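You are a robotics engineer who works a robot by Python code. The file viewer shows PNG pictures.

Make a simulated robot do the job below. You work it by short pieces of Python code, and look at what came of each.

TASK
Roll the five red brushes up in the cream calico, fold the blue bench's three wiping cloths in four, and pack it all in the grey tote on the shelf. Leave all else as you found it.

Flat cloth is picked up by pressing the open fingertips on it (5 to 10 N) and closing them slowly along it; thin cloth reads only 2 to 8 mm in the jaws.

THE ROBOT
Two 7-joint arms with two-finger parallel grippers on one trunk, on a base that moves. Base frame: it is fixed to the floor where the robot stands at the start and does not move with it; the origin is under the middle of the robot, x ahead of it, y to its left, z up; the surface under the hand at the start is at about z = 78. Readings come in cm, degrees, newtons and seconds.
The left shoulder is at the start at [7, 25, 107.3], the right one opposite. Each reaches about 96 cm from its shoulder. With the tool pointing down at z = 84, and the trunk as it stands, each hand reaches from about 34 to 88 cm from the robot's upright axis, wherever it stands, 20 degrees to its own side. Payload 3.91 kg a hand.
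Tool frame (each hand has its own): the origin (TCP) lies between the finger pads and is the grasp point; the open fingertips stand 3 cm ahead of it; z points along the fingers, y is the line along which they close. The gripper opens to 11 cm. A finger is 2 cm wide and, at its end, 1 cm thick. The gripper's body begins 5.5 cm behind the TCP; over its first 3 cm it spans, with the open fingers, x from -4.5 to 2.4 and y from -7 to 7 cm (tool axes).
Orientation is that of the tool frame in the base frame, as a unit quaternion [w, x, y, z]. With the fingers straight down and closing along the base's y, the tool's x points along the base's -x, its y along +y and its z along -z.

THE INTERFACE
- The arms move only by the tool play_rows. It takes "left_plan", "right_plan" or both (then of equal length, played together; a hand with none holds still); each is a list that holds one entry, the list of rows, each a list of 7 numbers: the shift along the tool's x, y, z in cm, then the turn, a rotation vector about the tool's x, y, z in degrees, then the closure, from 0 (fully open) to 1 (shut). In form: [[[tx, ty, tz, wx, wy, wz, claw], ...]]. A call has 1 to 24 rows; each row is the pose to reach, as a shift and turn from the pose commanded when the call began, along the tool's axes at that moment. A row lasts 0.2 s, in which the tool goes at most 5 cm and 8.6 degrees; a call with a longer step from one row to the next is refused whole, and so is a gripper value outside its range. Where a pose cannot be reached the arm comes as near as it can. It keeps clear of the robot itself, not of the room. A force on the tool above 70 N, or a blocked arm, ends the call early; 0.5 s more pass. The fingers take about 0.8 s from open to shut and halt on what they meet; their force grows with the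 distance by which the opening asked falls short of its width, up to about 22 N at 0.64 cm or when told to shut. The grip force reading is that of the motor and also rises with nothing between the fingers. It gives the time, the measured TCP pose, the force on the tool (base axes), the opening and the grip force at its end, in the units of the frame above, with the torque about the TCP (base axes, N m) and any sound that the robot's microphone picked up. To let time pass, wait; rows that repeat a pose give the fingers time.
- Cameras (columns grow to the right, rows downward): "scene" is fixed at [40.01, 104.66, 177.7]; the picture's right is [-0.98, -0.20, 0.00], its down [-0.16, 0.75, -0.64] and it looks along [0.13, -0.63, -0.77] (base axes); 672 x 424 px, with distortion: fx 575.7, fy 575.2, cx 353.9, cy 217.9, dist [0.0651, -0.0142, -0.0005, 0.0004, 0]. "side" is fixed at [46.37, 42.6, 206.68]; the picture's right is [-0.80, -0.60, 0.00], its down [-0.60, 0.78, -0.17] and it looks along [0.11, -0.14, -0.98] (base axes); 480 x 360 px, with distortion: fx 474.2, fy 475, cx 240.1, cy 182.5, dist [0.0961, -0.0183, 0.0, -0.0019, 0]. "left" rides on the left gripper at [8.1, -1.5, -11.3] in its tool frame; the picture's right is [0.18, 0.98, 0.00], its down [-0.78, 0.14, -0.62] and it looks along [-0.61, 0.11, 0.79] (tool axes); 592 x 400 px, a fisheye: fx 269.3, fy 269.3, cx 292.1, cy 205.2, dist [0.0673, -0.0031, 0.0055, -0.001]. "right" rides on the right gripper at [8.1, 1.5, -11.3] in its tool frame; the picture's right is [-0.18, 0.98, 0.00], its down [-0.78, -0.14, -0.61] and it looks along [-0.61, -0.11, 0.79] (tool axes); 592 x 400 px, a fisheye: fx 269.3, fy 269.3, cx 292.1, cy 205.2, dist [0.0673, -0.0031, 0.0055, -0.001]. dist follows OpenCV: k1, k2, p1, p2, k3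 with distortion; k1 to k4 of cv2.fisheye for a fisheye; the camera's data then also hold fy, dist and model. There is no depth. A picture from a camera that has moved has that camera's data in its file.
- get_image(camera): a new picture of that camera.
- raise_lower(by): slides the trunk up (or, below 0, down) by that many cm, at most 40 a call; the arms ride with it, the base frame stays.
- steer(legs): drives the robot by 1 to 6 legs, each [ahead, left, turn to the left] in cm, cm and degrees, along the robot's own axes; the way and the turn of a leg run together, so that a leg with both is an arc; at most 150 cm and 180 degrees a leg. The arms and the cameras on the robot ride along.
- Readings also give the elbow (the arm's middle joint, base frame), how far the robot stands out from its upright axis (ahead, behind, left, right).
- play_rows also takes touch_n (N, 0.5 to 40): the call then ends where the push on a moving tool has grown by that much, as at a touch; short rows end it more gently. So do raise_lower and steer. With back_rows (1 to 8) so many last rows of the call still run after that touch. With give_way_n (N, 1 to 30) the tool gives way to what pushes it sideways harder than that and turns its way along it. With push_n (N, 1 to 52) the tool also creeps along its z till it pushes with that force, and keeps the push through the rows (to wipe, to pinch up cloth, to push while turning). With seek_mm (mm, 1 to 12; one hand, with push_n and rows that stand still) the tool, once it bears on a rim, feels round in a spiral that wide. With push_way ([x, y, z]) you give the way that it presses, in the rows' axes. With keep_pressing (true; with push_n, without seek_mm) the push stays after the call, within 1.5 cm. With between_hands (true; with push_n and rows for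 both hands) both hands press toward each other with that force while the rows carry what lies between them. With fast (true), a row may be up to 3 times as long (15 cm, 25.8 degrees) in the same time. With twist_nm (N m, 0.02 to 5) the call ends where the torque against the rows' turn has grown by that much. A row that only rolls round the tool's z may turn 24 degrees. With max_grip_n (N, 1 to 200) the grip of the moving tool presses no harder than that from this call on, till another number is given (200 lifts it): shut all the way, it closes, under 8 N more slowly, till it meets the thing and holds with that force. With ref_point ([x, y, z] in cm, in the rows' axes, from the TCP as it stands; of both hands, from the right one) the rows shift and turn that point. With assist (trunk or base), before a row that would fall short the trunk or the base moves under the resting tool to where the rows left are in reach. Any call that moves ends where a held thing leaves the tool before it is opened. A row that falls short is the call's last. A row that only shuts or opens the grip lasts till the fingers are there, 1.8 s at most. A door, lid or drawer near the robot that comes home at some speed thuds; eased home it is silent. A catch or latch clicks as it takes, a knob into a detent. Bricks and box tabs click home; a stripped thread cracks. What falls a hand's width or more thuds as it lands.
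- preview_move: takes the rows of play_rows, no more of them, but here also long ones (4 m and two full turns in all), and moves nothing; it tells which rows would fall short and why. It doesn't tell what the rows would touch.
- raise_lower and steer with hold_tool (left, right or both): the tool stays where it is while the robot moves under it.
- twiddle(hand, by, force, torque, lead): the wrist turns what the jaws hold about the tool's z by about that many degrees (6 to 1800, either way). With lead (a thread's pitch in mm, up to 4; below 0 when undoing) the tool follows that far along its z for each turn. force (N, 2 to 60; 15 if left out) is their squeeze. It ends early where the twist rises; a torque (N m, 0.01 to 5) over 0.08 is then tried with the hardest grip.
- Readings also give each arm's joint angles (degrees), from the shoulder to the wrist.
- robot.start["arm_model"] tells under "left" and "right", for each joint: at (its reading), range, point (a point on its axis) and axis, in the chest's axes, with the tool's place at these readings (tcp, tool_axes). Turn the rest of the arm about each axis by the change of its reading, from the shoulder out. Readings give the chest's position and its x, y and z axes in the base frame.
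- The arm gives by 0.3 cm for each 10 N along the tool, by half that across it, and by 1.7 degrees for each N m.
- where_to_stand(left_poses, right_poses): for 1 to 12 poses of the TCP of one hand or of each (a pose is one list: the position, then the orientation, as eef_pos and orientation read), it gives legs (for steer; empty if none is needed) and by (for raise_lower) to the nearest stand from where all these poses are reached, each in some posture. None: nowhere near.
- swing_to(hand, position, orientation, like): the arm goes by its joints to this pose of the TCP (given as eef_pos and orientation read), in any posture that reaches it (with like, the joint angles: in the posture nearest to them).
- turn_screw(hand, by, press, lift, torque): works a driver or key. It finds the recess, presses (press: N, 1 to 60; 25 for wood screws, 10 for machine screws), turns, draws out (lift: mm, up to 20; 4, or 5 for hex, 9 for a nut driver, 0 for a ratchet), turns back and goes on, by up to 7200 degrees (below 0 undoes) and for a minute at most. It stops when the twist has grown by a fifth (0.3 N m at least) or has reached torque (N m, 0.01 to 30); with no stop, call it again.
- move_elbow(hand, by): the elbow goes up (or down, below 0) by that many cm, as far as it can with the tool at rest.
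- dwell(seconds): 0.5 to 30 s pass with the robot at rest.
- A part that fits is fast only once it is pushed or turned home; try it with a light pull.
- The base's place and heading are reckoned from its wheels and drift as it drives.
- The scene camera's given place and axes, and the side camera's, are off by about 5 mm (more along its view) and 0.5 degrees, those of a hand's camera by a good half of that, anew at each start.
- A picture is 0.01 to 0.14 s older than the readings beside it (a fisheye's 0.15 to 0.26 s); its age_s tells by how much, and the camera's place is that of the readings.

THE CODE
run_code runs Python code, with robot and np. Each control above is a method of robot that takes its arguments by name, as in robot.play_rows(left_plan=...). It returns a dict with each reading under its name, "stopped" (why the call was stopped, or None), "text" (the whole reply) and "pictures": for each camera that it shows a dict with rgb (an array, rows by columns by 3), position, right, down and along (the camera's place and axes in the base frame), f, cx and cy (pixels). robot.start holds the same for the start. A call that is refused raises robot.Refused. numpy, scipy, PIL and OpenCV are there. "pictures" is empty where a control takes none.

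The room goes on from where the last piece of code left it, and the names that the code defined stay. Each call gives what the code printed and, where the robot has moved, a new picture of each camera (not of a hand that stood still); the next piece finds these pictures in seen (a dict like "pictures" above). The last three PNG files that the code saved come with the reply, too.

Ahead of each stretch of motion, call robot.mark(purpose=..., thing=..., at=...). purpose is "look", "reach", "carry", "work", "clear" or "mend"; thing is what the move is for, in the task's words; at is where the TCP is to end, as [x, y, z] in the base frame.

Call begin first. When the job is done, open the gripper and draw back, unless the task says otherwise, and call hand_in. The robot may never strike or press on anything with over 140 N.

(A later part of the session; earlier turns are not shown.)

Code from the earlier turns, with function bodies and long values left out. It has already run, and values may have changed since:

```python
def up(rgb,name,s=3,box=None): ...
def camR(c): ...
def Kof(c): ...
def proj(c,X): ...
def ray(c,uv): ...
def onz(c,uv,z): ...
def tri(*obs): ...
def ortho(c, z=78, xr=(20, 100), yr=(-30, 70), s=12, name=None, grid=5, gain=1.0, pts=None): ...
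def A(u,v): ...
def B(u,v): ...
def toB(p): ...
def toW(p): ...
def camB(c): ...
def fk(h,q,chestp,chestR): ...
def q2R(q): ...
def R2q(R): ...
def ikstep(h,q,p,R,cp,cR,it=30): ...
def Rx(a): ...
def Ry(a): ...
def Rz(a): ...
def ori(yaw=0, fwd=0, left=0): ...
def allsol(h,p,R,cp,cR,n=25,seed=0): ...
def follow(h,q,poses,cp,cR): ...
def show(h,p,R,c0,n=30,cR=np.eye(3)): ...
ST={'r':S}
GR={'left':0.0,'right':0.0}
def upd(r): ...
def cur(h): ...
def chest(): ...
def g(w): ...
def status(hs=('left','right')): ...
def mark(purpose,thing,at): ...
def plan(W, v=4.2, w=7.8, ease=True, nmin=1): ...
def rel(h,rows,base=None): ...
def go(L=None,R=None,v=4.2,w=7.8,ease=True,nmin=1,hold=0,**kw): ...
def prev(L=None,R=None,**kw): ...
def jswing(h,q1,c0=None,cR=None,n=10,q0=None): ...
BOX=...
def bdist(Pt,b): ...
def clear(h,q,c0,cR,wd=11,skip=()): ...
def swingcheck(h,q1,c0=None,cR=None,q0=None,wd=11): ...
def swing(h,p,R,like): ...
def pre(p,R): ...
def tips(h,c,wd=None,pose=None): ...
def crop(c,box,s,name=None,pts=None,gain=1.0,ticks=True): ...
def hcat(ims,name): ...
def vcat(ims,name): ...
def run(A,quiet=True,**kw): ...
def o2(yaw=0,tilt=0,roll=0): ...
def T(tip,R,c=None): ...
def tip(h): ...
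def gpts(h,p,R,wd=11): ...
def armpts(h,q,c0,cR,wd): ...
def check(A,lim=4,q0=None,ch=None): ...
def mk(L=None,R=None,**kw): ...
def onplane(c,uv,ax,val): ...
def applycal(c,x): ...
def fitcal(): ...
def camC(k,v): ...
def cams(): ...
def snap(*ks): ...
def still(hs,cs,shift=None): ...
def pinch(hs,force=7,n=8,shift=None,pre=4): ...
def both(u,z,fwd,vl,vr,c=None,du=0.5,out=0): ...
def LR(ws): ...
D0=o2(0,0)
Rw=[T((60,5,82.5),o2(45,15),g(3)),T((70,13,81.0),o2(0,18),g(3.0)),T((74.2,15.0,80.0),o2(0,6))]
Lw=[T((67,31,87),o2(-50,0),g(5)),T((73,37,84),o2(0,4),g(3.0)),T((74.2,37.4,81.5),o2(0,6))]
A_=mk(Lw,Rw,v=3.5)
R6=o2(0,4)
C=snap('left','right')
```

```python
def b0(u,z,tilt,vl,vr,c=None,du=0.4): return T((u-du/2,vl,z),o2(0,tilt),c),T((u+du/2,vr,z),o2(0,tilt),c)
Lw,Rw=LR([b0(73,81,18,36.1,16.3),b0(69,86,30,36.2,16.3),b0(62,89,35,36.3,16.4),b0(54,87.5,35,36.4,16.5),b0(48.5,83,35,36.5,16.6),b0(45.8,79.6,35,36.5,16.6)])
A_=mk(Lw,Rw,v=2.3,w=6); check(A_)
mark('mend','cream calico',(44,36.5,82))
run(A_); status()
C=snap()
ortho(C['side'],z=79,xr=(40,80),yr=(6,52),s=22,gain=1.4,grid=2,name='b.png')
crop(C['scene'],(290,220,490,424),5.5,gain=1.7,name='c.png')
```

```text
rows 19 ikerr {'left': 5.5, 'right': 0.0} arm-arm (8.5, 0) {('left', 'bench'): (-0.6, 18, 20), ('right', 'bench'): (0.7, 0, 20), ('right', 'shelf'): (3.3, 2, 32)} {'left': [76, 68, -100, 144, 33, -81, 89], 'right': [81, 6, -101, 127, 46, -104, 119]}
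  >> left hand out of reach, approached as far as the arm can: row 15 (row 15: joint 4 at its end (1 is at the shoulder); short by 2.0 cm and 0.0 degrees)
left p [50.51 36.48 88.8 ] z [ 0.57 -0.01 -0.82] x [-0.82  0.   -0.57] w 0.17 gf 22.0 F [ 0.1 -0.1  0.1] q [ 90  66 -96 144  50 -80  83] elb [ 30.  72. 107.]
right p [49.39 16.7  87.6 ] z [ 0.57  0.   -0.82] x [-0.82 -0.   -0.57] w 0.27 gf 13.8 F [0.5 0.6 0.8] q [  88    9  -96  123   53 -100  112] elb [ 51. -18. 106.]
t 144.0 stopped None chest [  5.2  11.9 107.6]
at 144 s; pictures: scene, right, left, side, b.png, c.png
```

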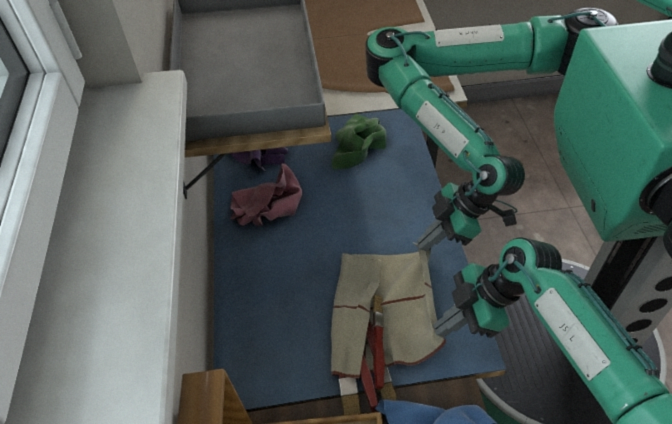

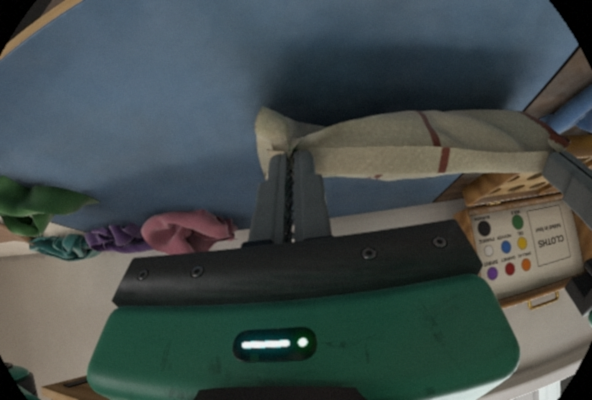

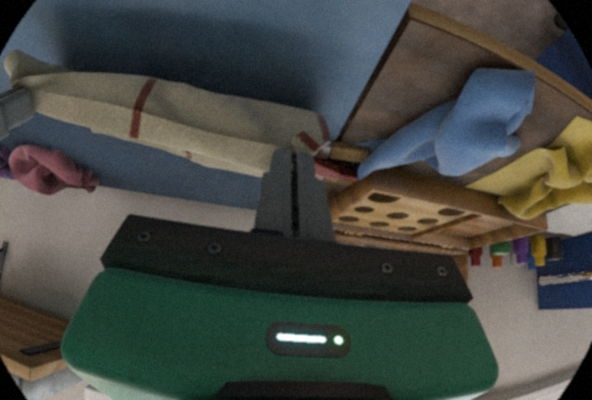

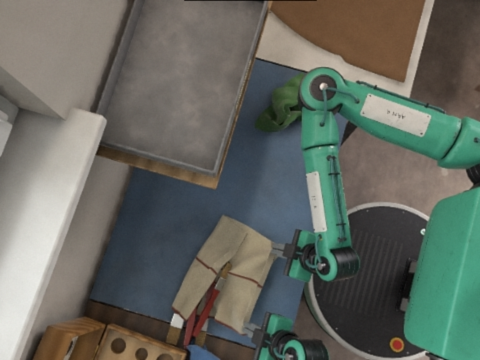

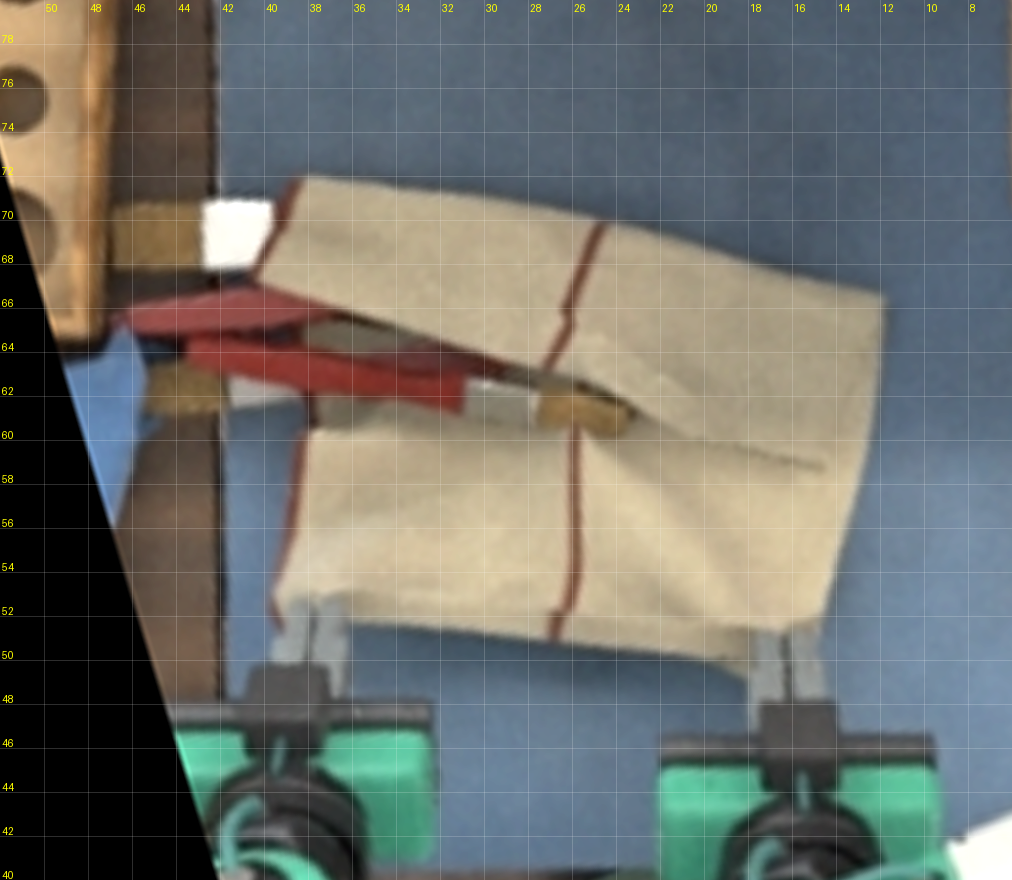

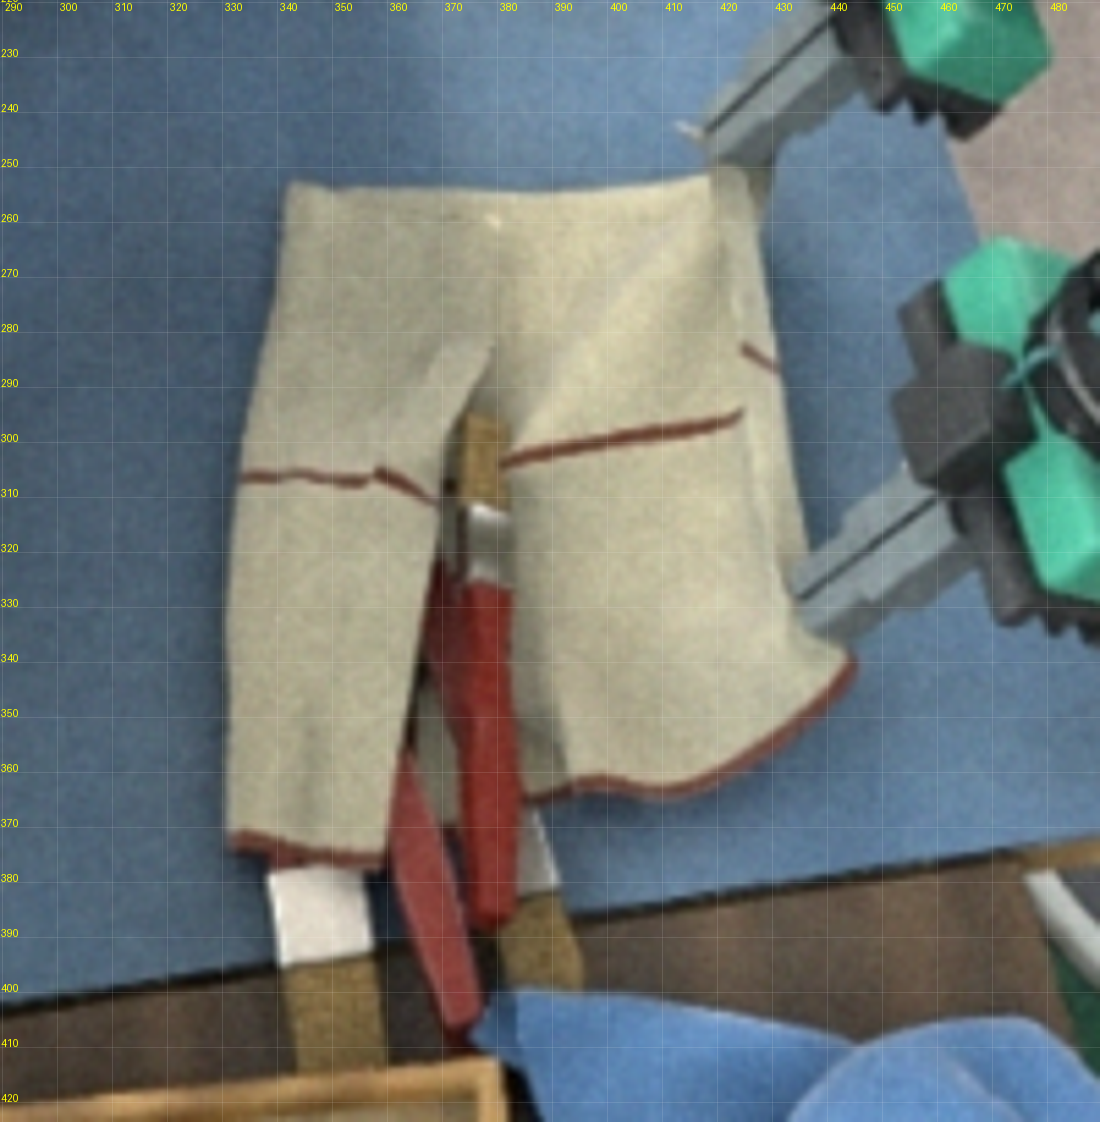

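```python
def safe(A,lim=0.8,skip=('bench',),**kw):
    c0,cR=chest(); Q={h:np.array(ST['r'][h+'_joint angles'],float) for h in('left','right')}; bad=[]; Cm={}; aa=99
    for i in range(len(next(iter(A.values())))):
        Z={}
        for h in Q:
            wd=11*(1-GR[h])
            if h in A:
                p,R,c=A[h][i]; Q[h],e,_=ikstep(h,Q[h],p,R,c0,cR); wd=11*(1-c)
                if e>0.5: bad.append((h,'ik',i,round(float(e),1),Q[h].round().astype(int).tolist()))
            G,r=Z[h]=armpts(h,Q[h],c0,cR,wd)
            if h in A:
                for k,b in BOX.items():
                    d=bdist(G,b)-r
                    if k in skip: d=np.delete(d,range(18,26))
                    j=int(d.argmin())
                    if d[j]<Cm.get((h,k),(99,))[0]: Cm[(h,k)]=(round(float(d[j]),1),i,j)
        aa=min(aa,(np.linalg.norm(Z['left'][0][:,None]-Z['right'][0][None],axis=-1)-Z['left'][1][:,None]-Z['right'][1][None]).min())
    near={k:v for k,v in Cm.items() if v[0]<3}
    ok=not bad and all(v[0]>=lim for v in Cm.values()) and aa>1.0
    print('OK' if ok else 'NOT OK','rows',i+1,'arm-arm %.1f'%aa,near,bad[:2],bad[-1:],{h:Q[h].round().astype(int).tolist() for h in A})
    return ok
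def do(L=None,R=None,v=4.0,w=7.6,ease=True,nmin=1,hold=0,lim=0.8,skip=('bench',),**kw):
    A=mk(L,R,v=v,w=w,ease=ease,nmin=nmin)
    for h in A: A[h]+=[A[h][-1]]*hold
    if not safe(A,lim,skip): raise RuntimeError('path check failed')
    return run(A,**kw)
Lw,Rw=LR([b0(56,92,35,35,15.2,du=0),b0(60,100,40,32,12.2,du=0),b0(61,108,50,30,10.2,du=0),b0(60,117,60,28,8.2,du=0)])
safe(mk(Lw,Rw,v=2,w=6))
```

```text
OK rows 19 arm-arm 8.6 {} [] [] {'left': [116, 46, -80, 130, 63, -93, 81], 'right': [114, 24, -79, 121, 59, -102, 90]}
at 144 s; pictures: none, as the robot has not moved
```

```python
mark('mend','cream calico',(58,28,118))
do(Lw[:2],Rw[:2],v=1.6,w=6); status()
C=snap()
ortho(C['side'],z=79,xr=(44,88),yr=(4,52),s=20,gain=1.4,grid=2,name='b.png')
```

```text
OK rows 13 arm-arm 8.6 {} [] [] {'left': [103, 54, -87, 131, 65, -86, 78], 'right': [100, 19, -85, 117, 62, -98, 95]}
left p [ 58.01  31.94 102.23] z [ 0.64  0.01 -0.77] x [-0.77  0.   -0.64] w 0.17 gf 21.9 F [ 0.1 -0.  -0.3] q [102  53 -86 132  65 -88  79] elb [ 37.  68. 113.]
right p [ 58.01  12.2  102.27] z [ 0.64 -0.   -0.77] x [-0.77 -0.   -0.64] w 0.27 gf 13.9 F [-0.2  0.2  0.1] q [100  19 -84 118  62 -99  95] elb [ 50. -25. 114.]
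t 147.3 stopped None chest [  5.2  11.8 107.4]
at 148 s; pictures: scene, right, left, side, b.png
```

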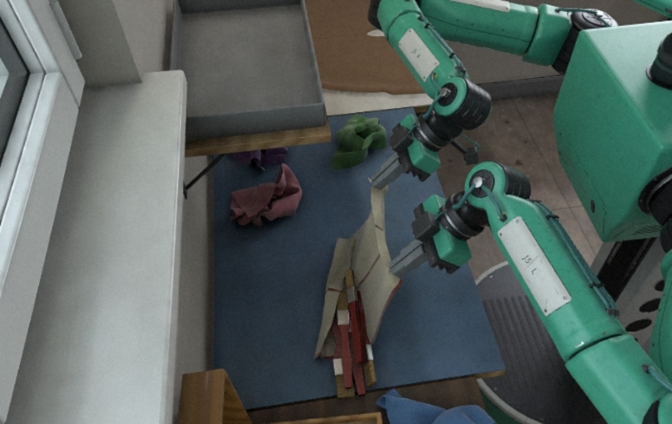

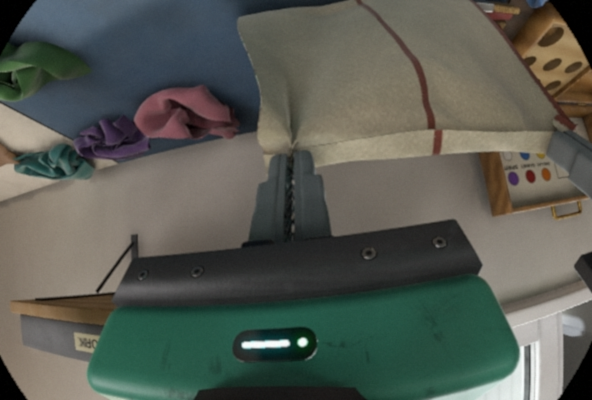

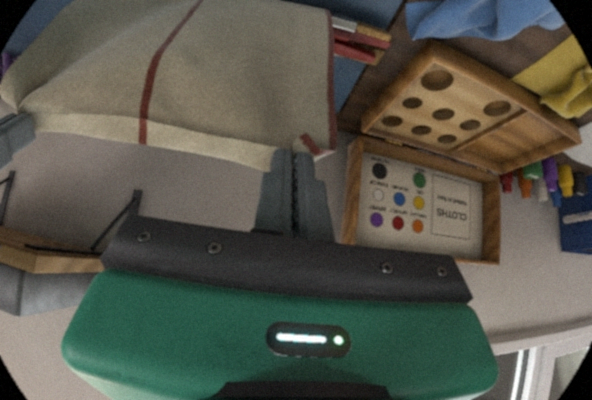

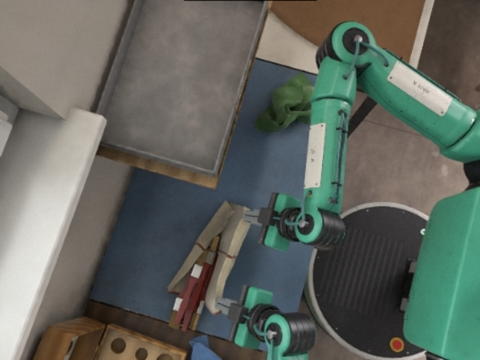

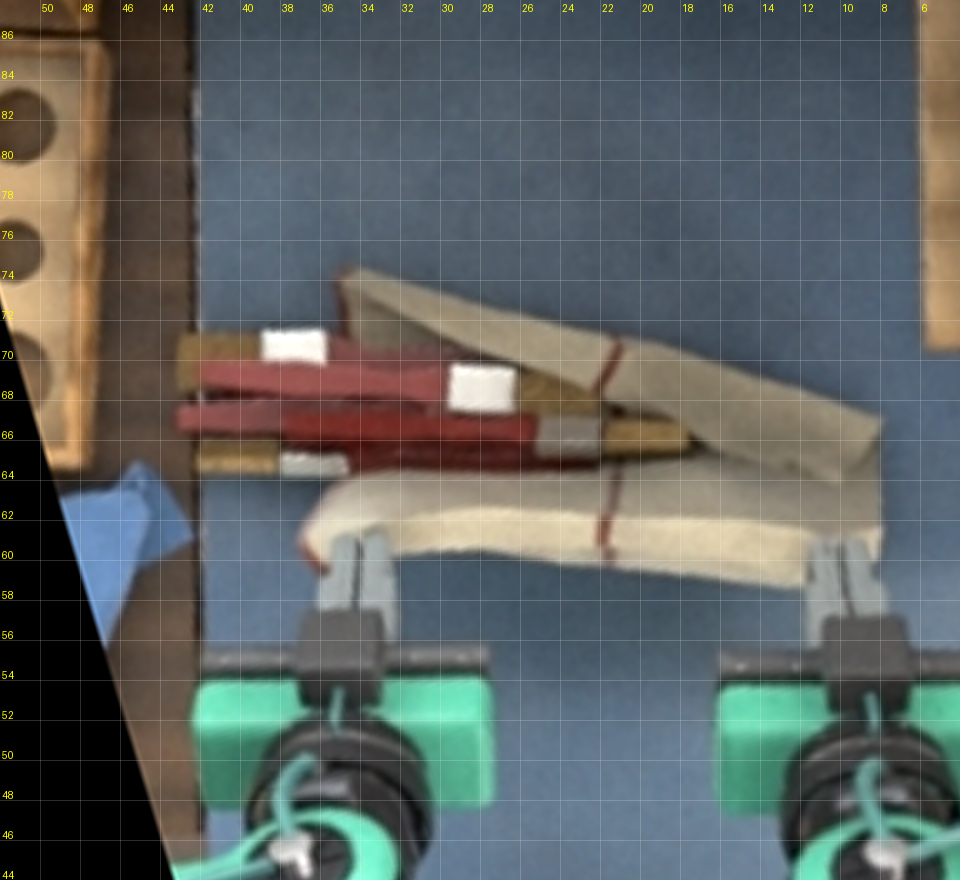

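```python
Lw,Rw=LR([b0(56,100.5,35,24,4.2,du=0),b0(49,100.5,28,12,-7.8,du=0),b0(45,100.5,22,2.5,-17.3,du=0)])
mark('mend','cream calico',(44,2.5,103))
do(Lw,Rw,v=2.2,w=6); status()
C=snap()
ortho(C['side'],z=79,xr=(38,80),yr=(-30,30),s=20,gain=1.4,grid=2,name='b.png')
```

```text
OK rows 16 arm-arm 8.4 {} [] [] {'left': [107, 4, -81, 116, 90, -99, 112], 'right': [99, 72, -69, 143, 95, -99, 70]}
left p [ 43.94   2.51 103.11] z [ 0.37  0.01 -0.93] x [-0.93  0.   -0.37] w 0.17 gf 21.5 F [-0.2  0.2  0.7] q [111   4 -84 116  92 -96 112] elb [ 49.  37. 122.]
right p [ 43.8  -17.29 103.2 ] z [ 0.37 -0.   -0.93] x [-0.93 -0.   -0.37] w 0.27 gf 13.6 F [0.1 0.3 0.1] q [100  72 -70 143  95 -98  70] elb [ 25. -51. 111.]
t 152.8 stopped None chest [  5.1  11.6 107.3]
at 153 s; pictures: scene, right, left, side, b.png
```

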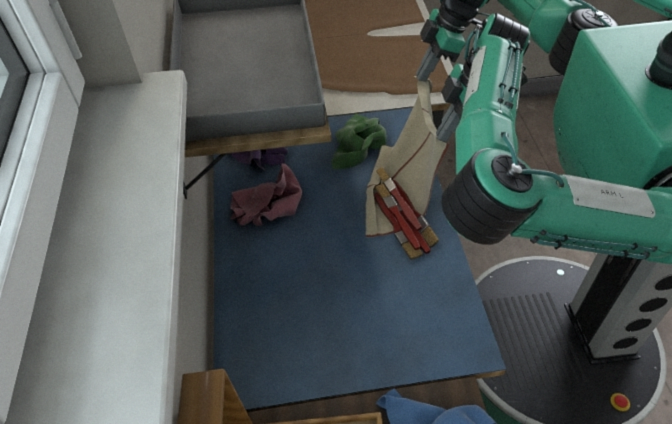

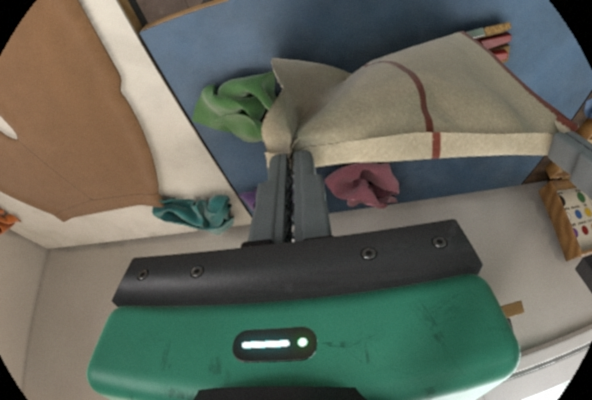

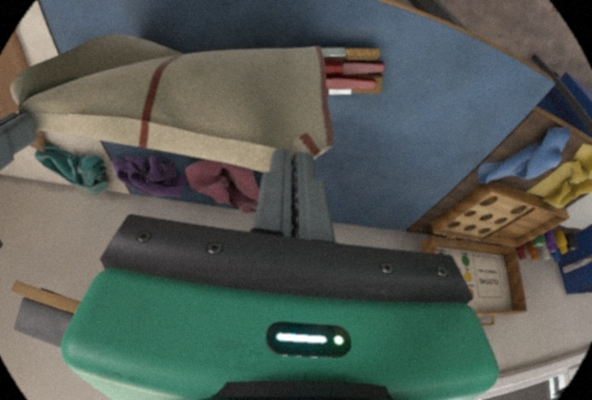

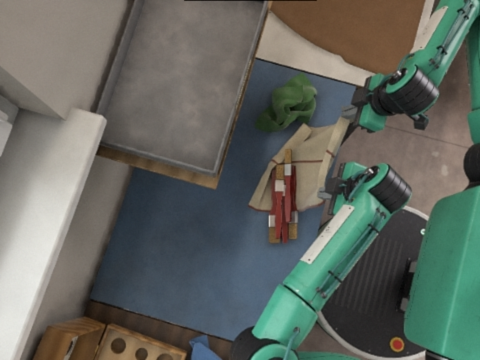

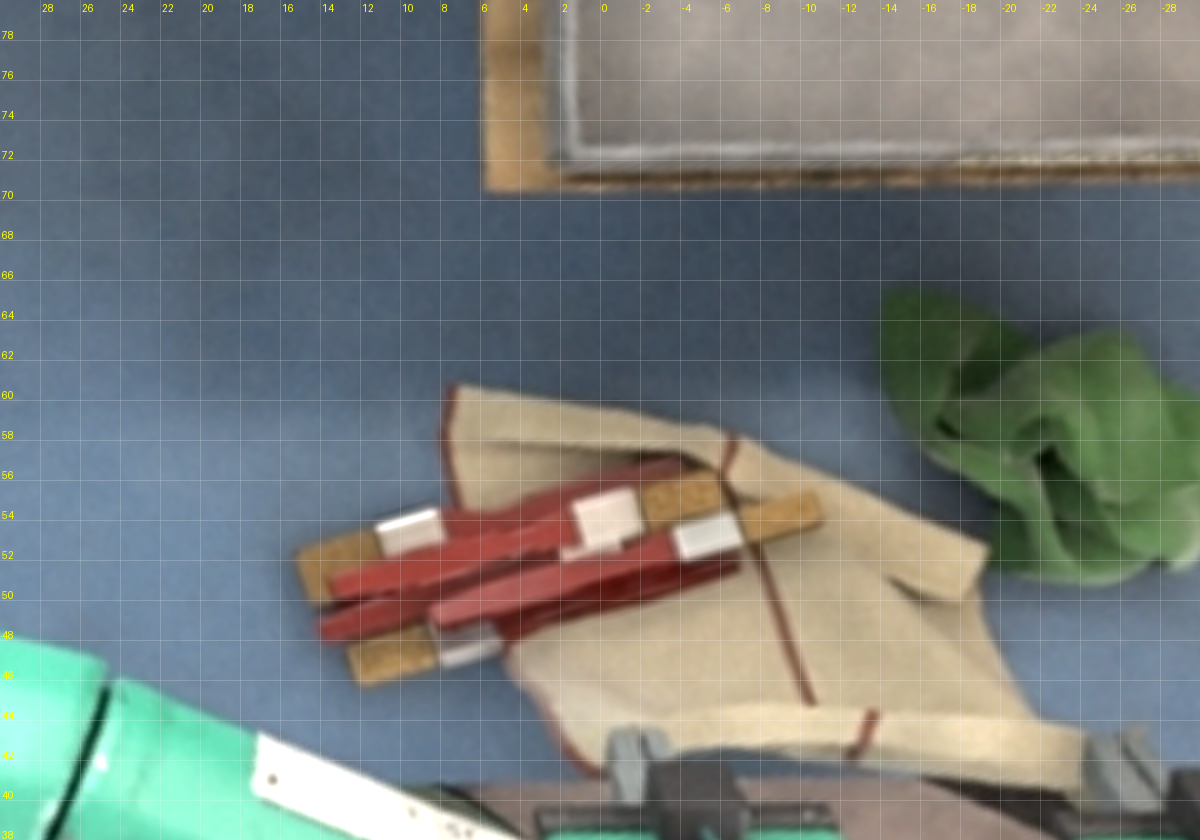

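```python
Lw,Rw=LR([b0(50,105,30,1.5,-18.3,du=0),b0(54,111,42,0.5,-19.3,du=0),b0(55,118.5,55,0,-19.8,du=0)])
mark('mend','cream calico',(53,0,120))
do(Lw,Rw,v=1.4,w=6); status()
C=snap()
ortho(C['side'],z=79,xr=(38,80),yr=(-30,30),s=20,gain=1.4,grid=2,name='b.png')
```

```text
OK rows 16 arm-arm 8.5 {} [] [] {'left': [127, 3, -85, 105, 74, -99, 100], 'right': [109, 69, -62, 132, 77, -93, 59]}
left p [ 52.45   0.1  120.32] z [ 0.82 -0.01 -0.57] x [-0.57  0.   -0.82] w 0.17 gf 21.7 F [ 0.3 -0.  -0.2] q [127   3 -84 106  73 -99 100] elb [ 44.  37. 132.]
right p [ 52.46 -19.85 120.24] z [ 0.82 -0.   -0.57] x [-0.57  0.   -0.82] w 0.27 gf 13.9 F [-0.6  0.3  0.7] q [108  70 -61 132  77 -93  59] elb [ 26. -50. 113.]
t 157.0 stopped None chest [  5.1  11.6 107.4]
at 158 s; pictures: scene, right, left, side, b.png
```

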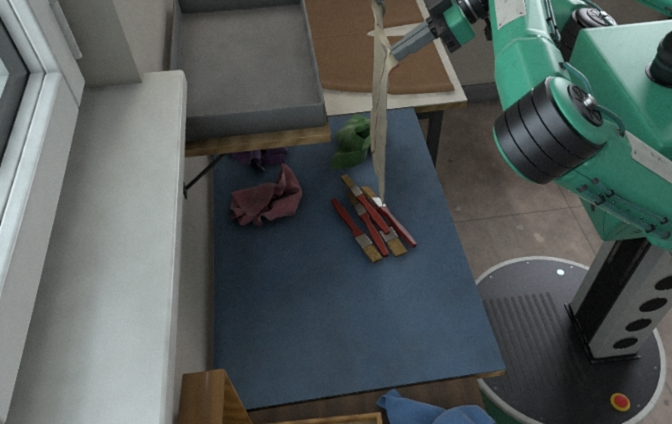

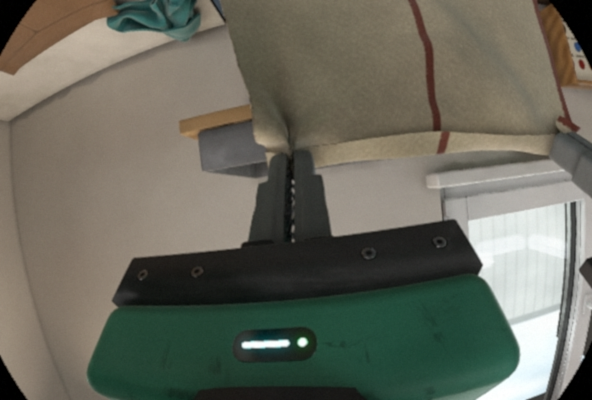

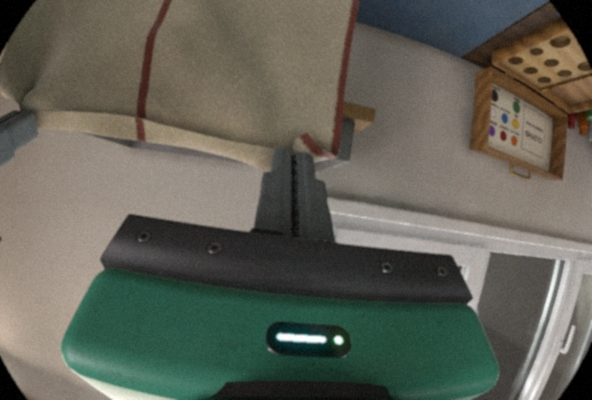

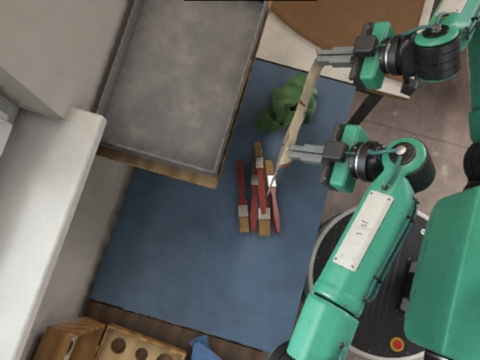

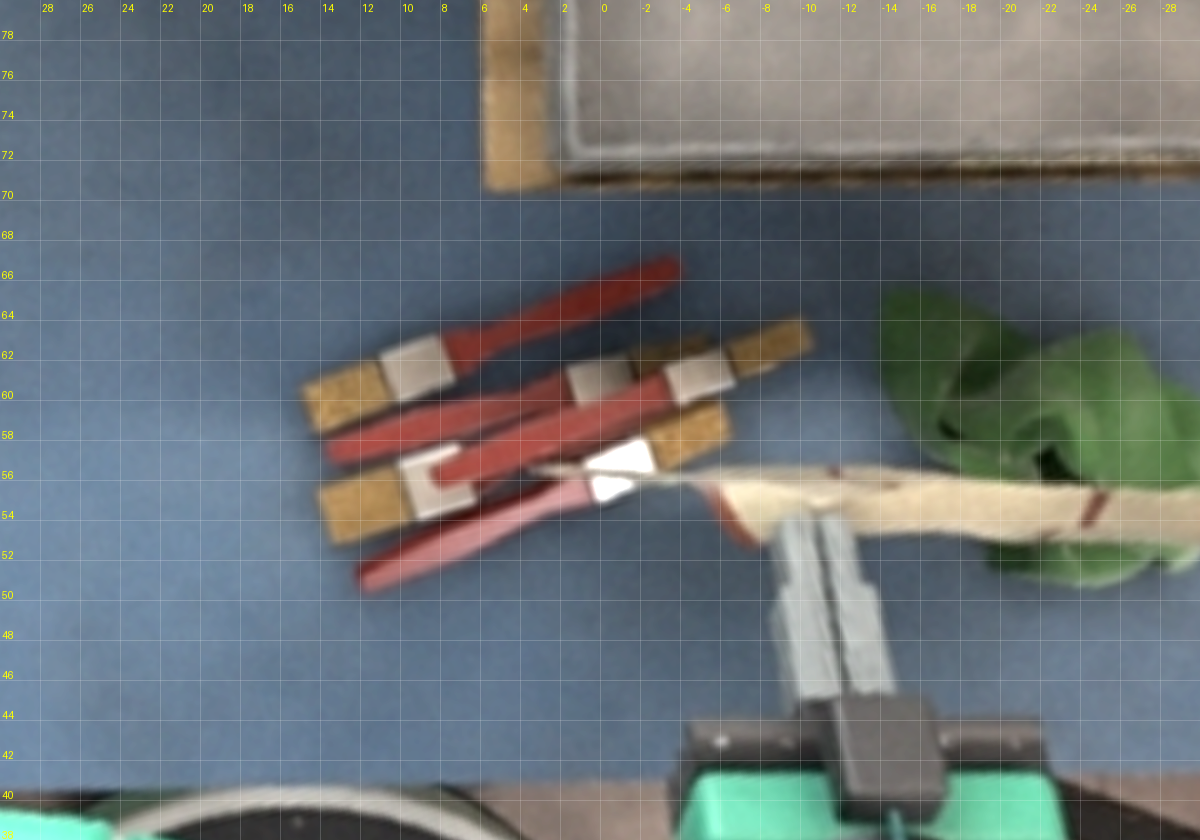

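```python
vl,vr=38.2,18.4
Lw,Rw=LR([b0(49,119.5,42,16,-3.8,du=0),b0(43,119,28,34,14.2,du=0),b0(41.8,117,24,vl,vr,du=0)])
mark('mend','cream calico',(41,38.2,120))
do(Lw,Rw,v=3,w=6); status()
C=snap()
hcat([crop(C['scene'],(400,150,620,424),4,gain=1.5),crop(C['left'],(0,0,400,250),2,gain=1.5)],'a.png')
Lw,Rw=LR([b0(43,113,24,vl,vr,du=0),b0(53,103.5,28,vl,vr,du=0),b0(64,93,32,vl,vr,du=0),b0(74,84,28,vl,vr,du=0),b0(79.3,80,16,vl,vr,du=0),b0(81,79,10,vl,vr,du=0)])
A_=mk(Lw,Rw,v=2.6,w=6); safe(A_)
```

```text
OK rows 15 arm-arm 8.6 {} [] [] {'left': [125, 62, -67, 130, 116, -110, 74], 'right': [123, 5, -69, 108, 106, -108, 106]}
left p [ 40.45  38.21 119.71] z [ 0.4   0.   -0.92] x [-0.92 -0.   -0.4 ] w 0.17 gf 21.9 F [0.2 0.  0. ] q [ 131   62  -74  130  118 -108   74] elb [ 27.  71. 121.]
right p [ 40.58  18.42 119.94] z [ 0.41  0.   -0.91] x [-0.91  0.   -0.41] w 0.27 gf 13.2 F [-0.3  0.1  0.5] q [133   9 -78 109 113 -97 103] elb [ 40. -18. 135.]
t 162.0 stopped None chest [  5.1  11.9 107.4]
OK rows 23 arm-arm 8.6 {('right', 'shelf'): (0.8, 20, 34)} [] [] {'left': [87, 34, -95, 69, 84, -74, 36], 'right': [89, -6, -104, 43, 92, -74, 50]}
at 164 s; pictures: scene, right, left, side, a.png
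```

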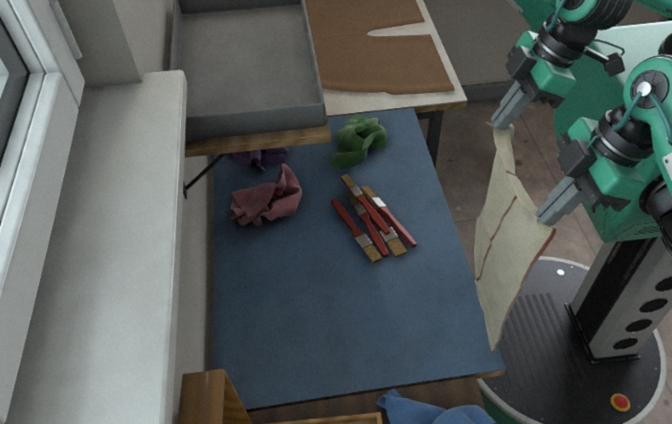

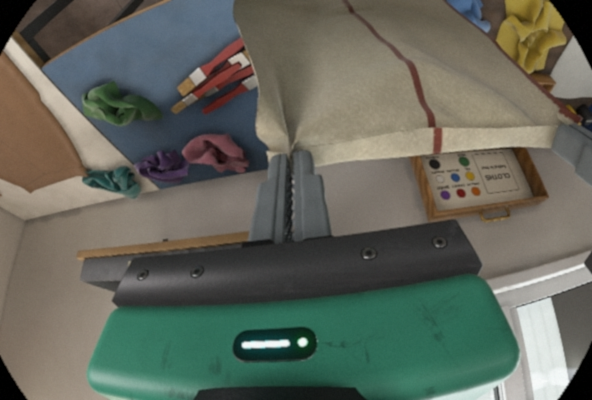

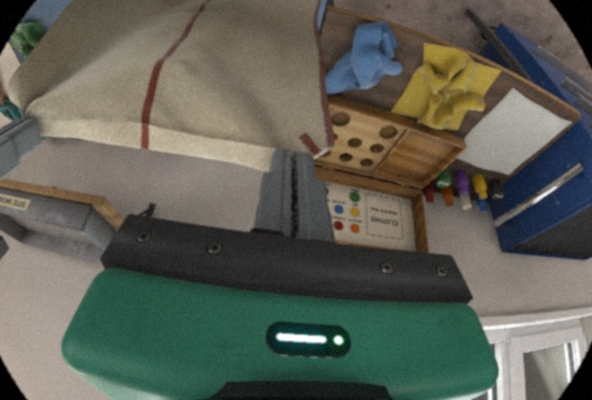

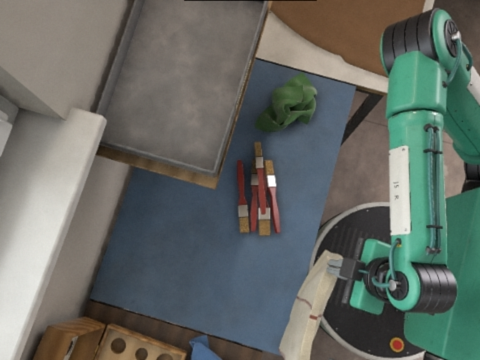

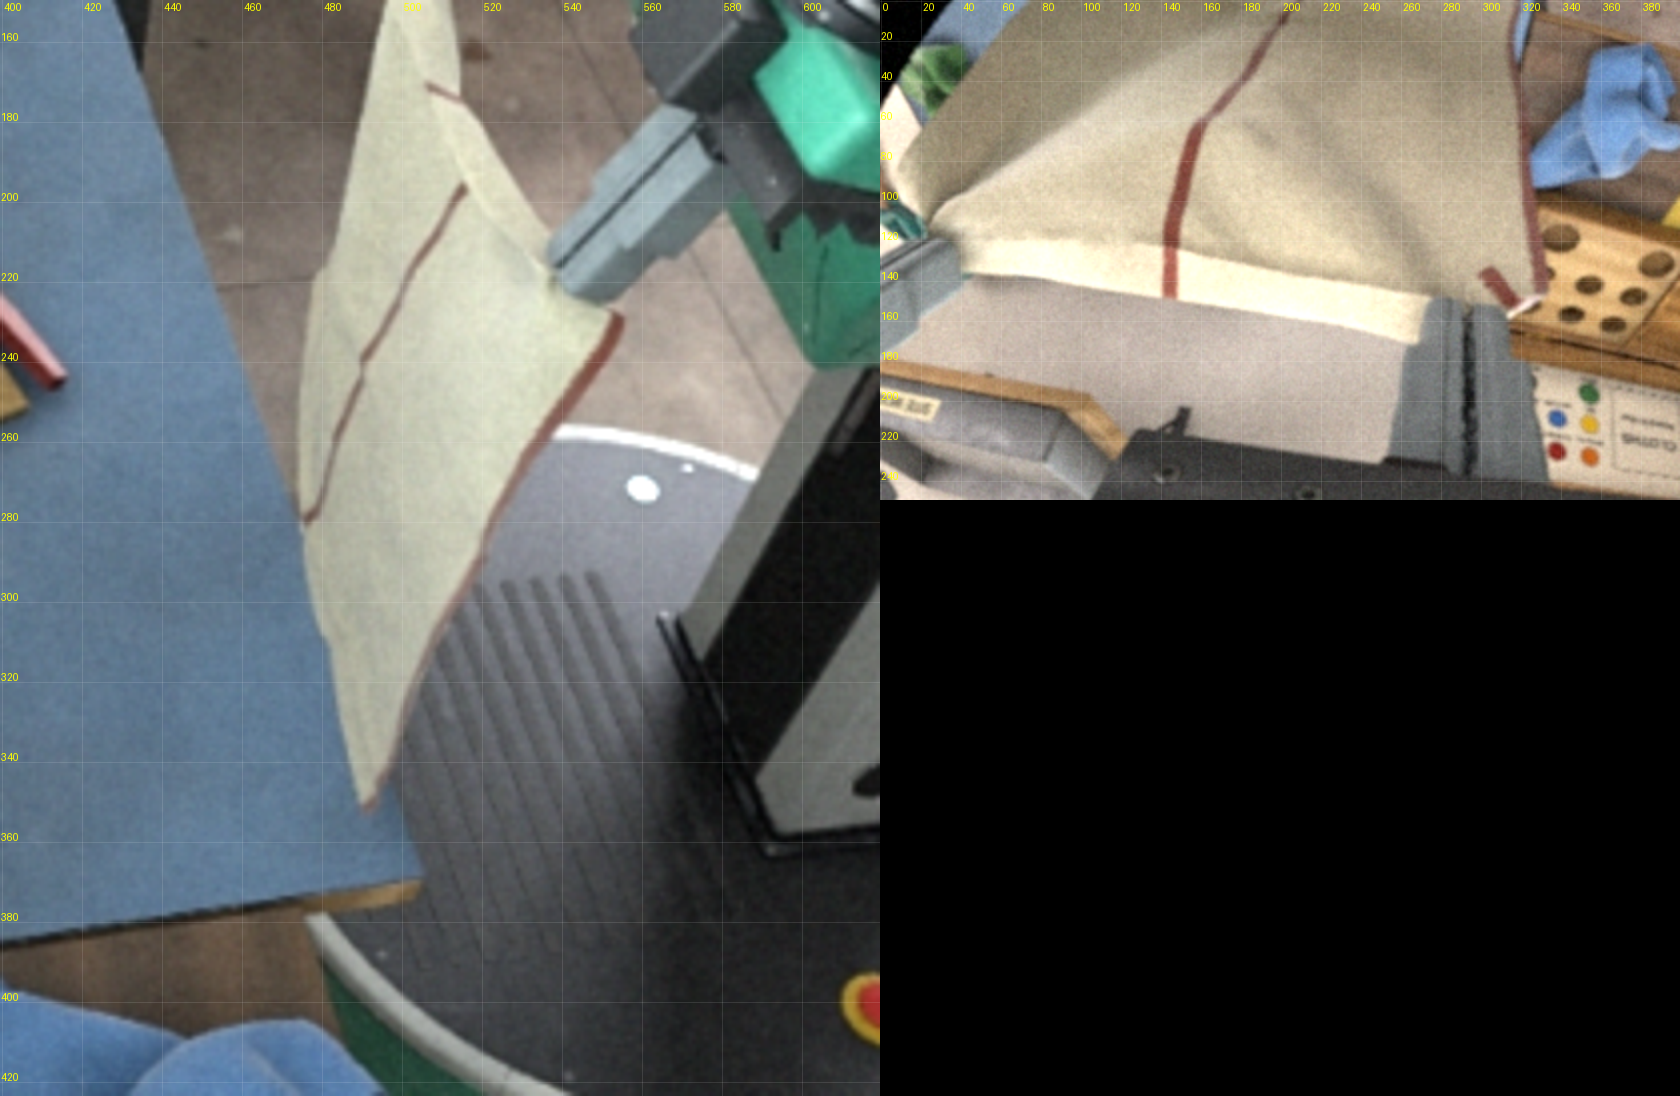

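```python
mark('mend','cream calico',(80.5,38.2,82))
do(Lw[:3],Rw[:3],v=2.8,w=6); status()
A_=mk(Lw[3:],Rw[3:],v=2.4,w=6); safe(A_)
```

```text
OK rows 13 arm-arm 8.6 {} [] [] {'left': [98, 60, -92, 122, 67, -77, 65], 'right': [110, 9, -104, 102, 74, -77, 96]}
left p [62.56 38.08 95.71] z [ 0.53 -0.01 -0.85] x [-0.85  0.   -0.53] w 0.17 gf 22.2 F [-0.2 -0.2  0. ] q [100  60 -93 123  67 -77  66] elb [ 34.  70. 111.]
right p [62.43 18.45 95.52] z [ 0.53  0.   -0.85] x [-0.85 -0.   -0.53] w 0.27 gf 13.6 F [-0.2  0.3  0.8] q [ 111    9 -105  102   75  -76   97] elb [ 49. -18. 121.]
t 167.6 stopped None chest [  5.2  11.9 107.3]
NOT OK rows 11 arm-arm 8.5 {('right', 'shelf'): (0.6, 8, 34)} [] [] {'left': [88, 35, -97, 69, 85, -74, 36], 'right': [90, -6, -105, 43, 93, -73, 50]}
at 168 s; pictures: scene, right, left, side
```

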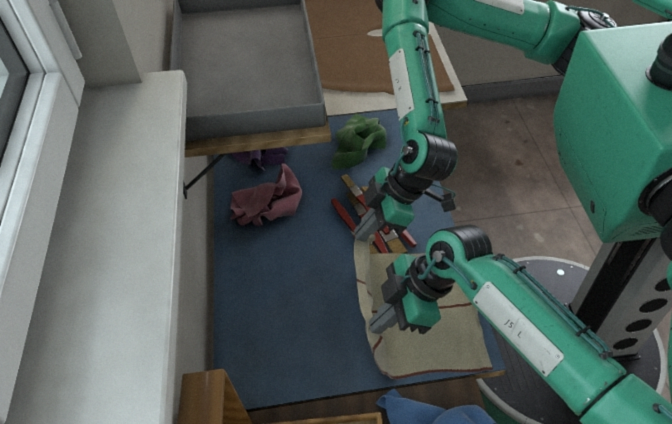

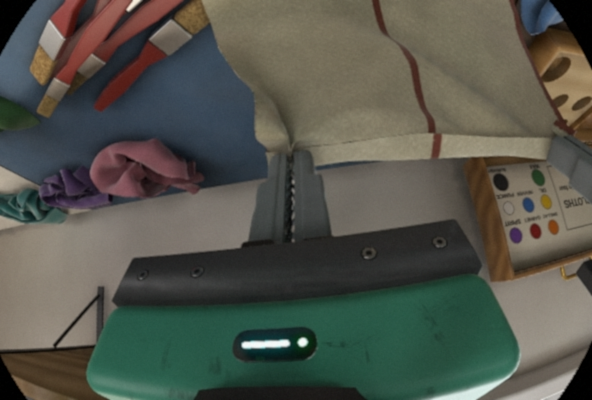

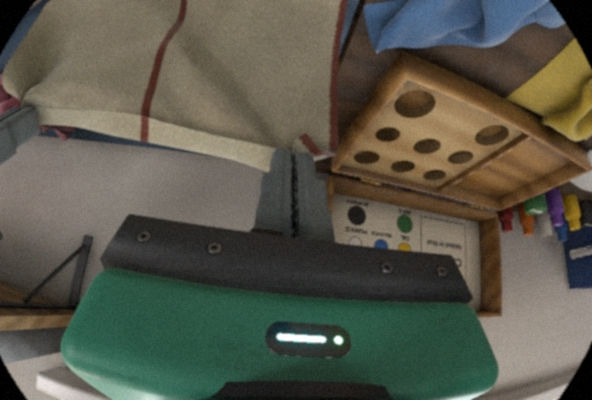

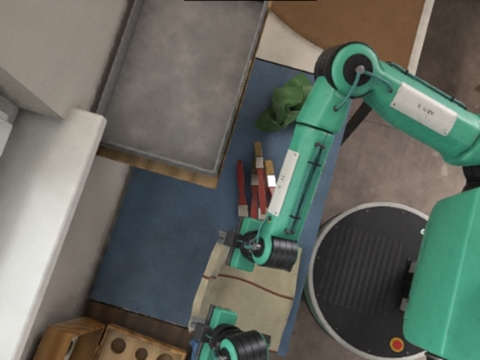

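```python
r=upd(robot.move_elbow(hand='right',by=-12)); status(['right'])
do(Lw[3:],Rw[3:],v=2.4,w=6); status()
C=snap()
ortho(C['scene'],z=78.2,xr=(38,88),yr=(4,48),s=20,gain=1.7,grid=2,name='a.png')
ortho(C['side'],z=78.2,xr=(38,88),yr=(4,48),s=20,gain=1.4,grid=2,name='b.png')
```

```text
right p [62.37 18.48 95.52] z [ 0.53  0.   -0.85] x [-0.85 -0.   -0.53] w 0.27 gf 13.6 F [-0.7  0.5  0.6] q [ 93  10 -86 103  62 -94  90] elb [ 51. -19. 110.]
t 169.0 stopped None chest [  5.2  11.9 107.2]
OK rows 11 arm-arm 8.5 {('right', 'shelf'): (2.7, 7, 33)} [] [] {'left': [89, 34, -98, 69, 86, -73, 36], 'right': [83, -5, -86, 43, 74, -81, 49]}
left p [80.4  38.23 81.93] z [ 0.17  0.   -0.98] x [-0.98 -0.   -0.17] w 0.17 gf 22.0 F [-0.3  0.1 -0.1] q [ 88  35 -97  71  84 -74  37] elb [ 46.  58. 106.]
right p [80.53 18.4  81.96] z [ 0.17  0.   -0.98] x [-0.98 -0.   -0.17] w 0.27 gf 13.6 F [0.  0.1 0.2] q [ 83  -4 -86  45  74 -82  50] elb [ 51.  -8. 102.]
t 171.9 stopped None chest [  5.3  11.9 107.4]
at 172 s; pictures: scene, right, left, side, a.png, b.png
```

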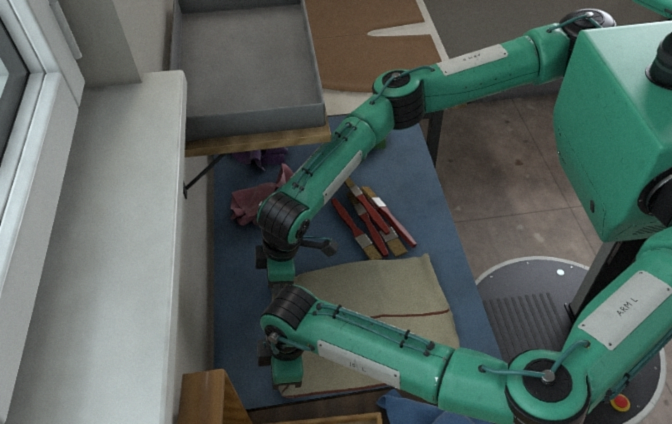

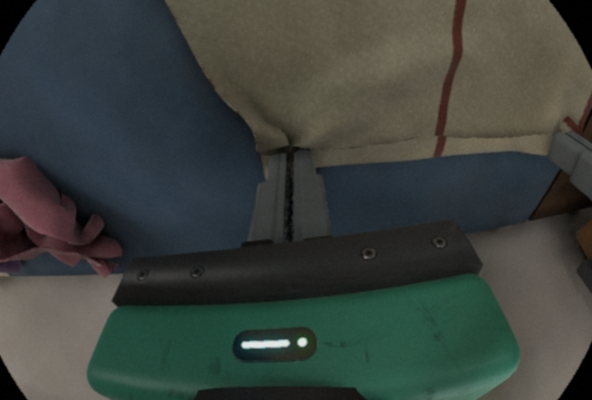

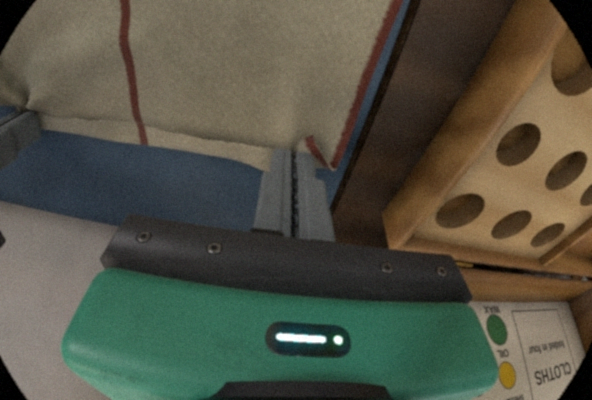

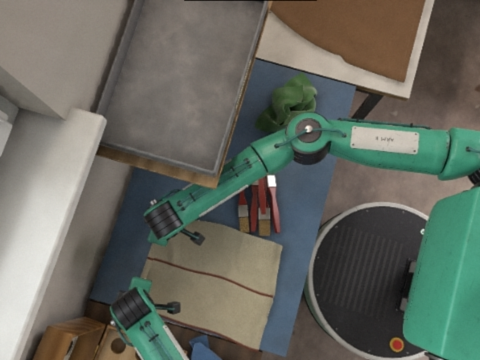

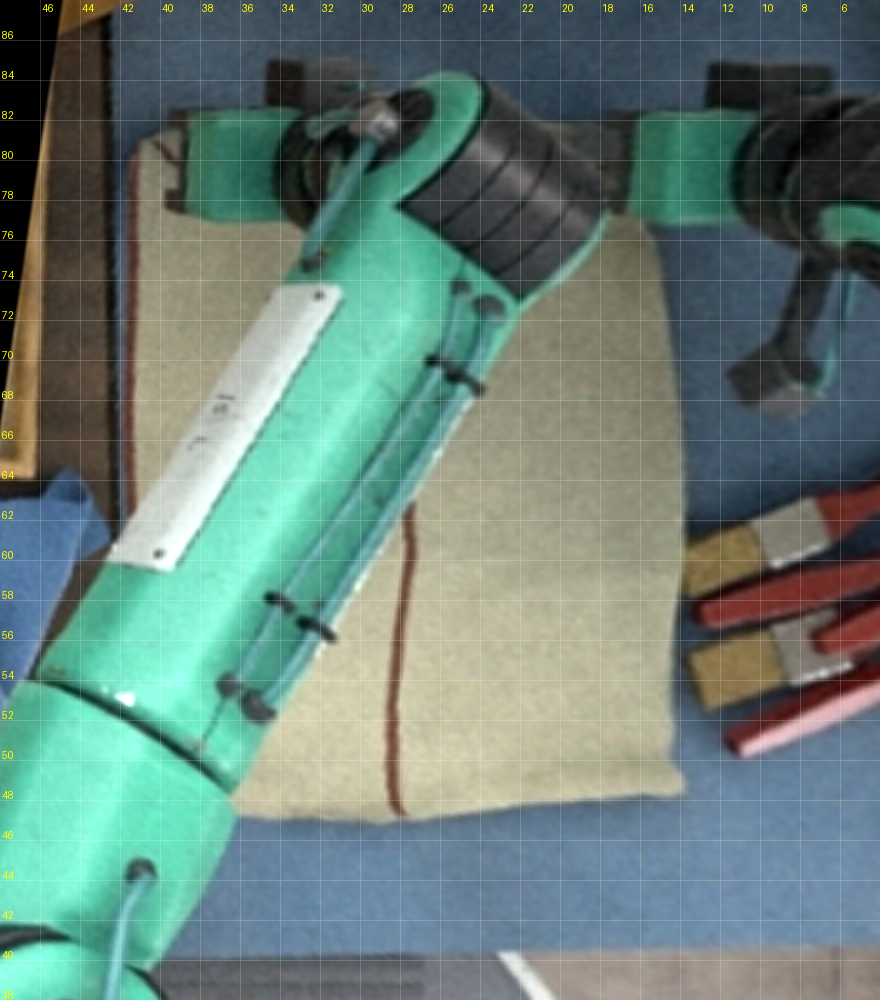

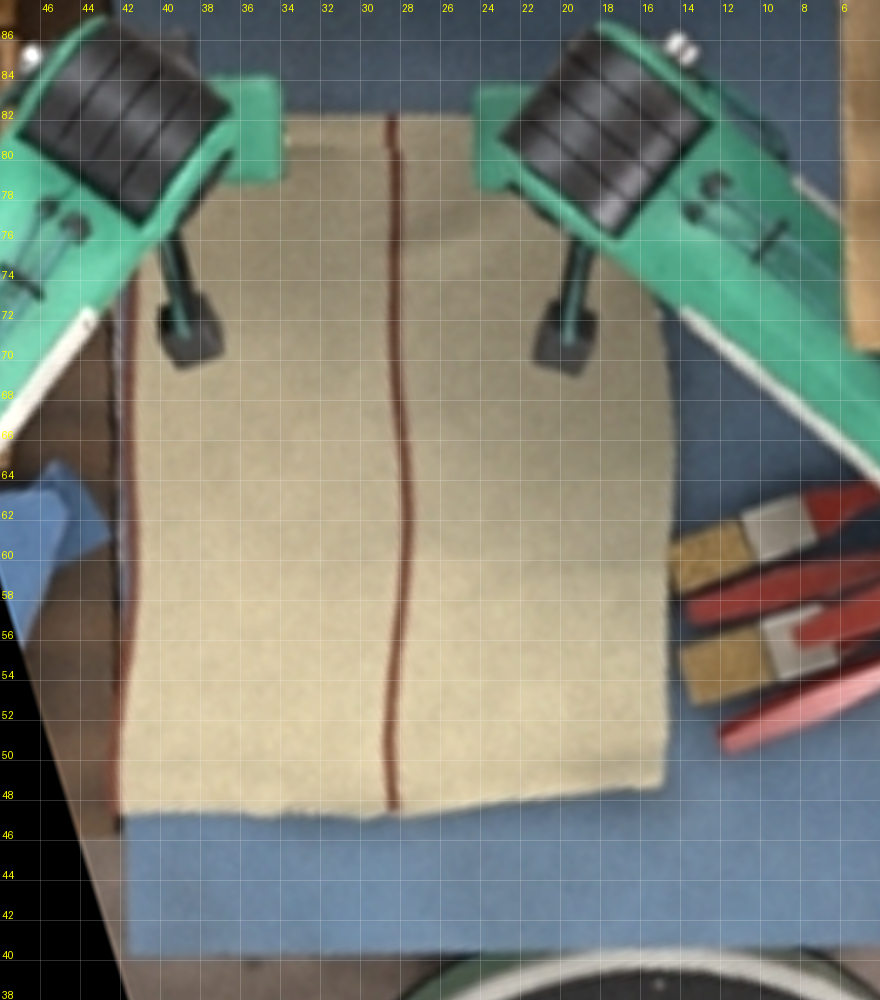

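```python
hcat([crop(C['scene'],(405,240,485,345),9,gain=1.6),crop(C['side'],(245,230,305,355),8,gain=1.3)],'a.png')
```

```text
at 172 s; pictures: a.png
```

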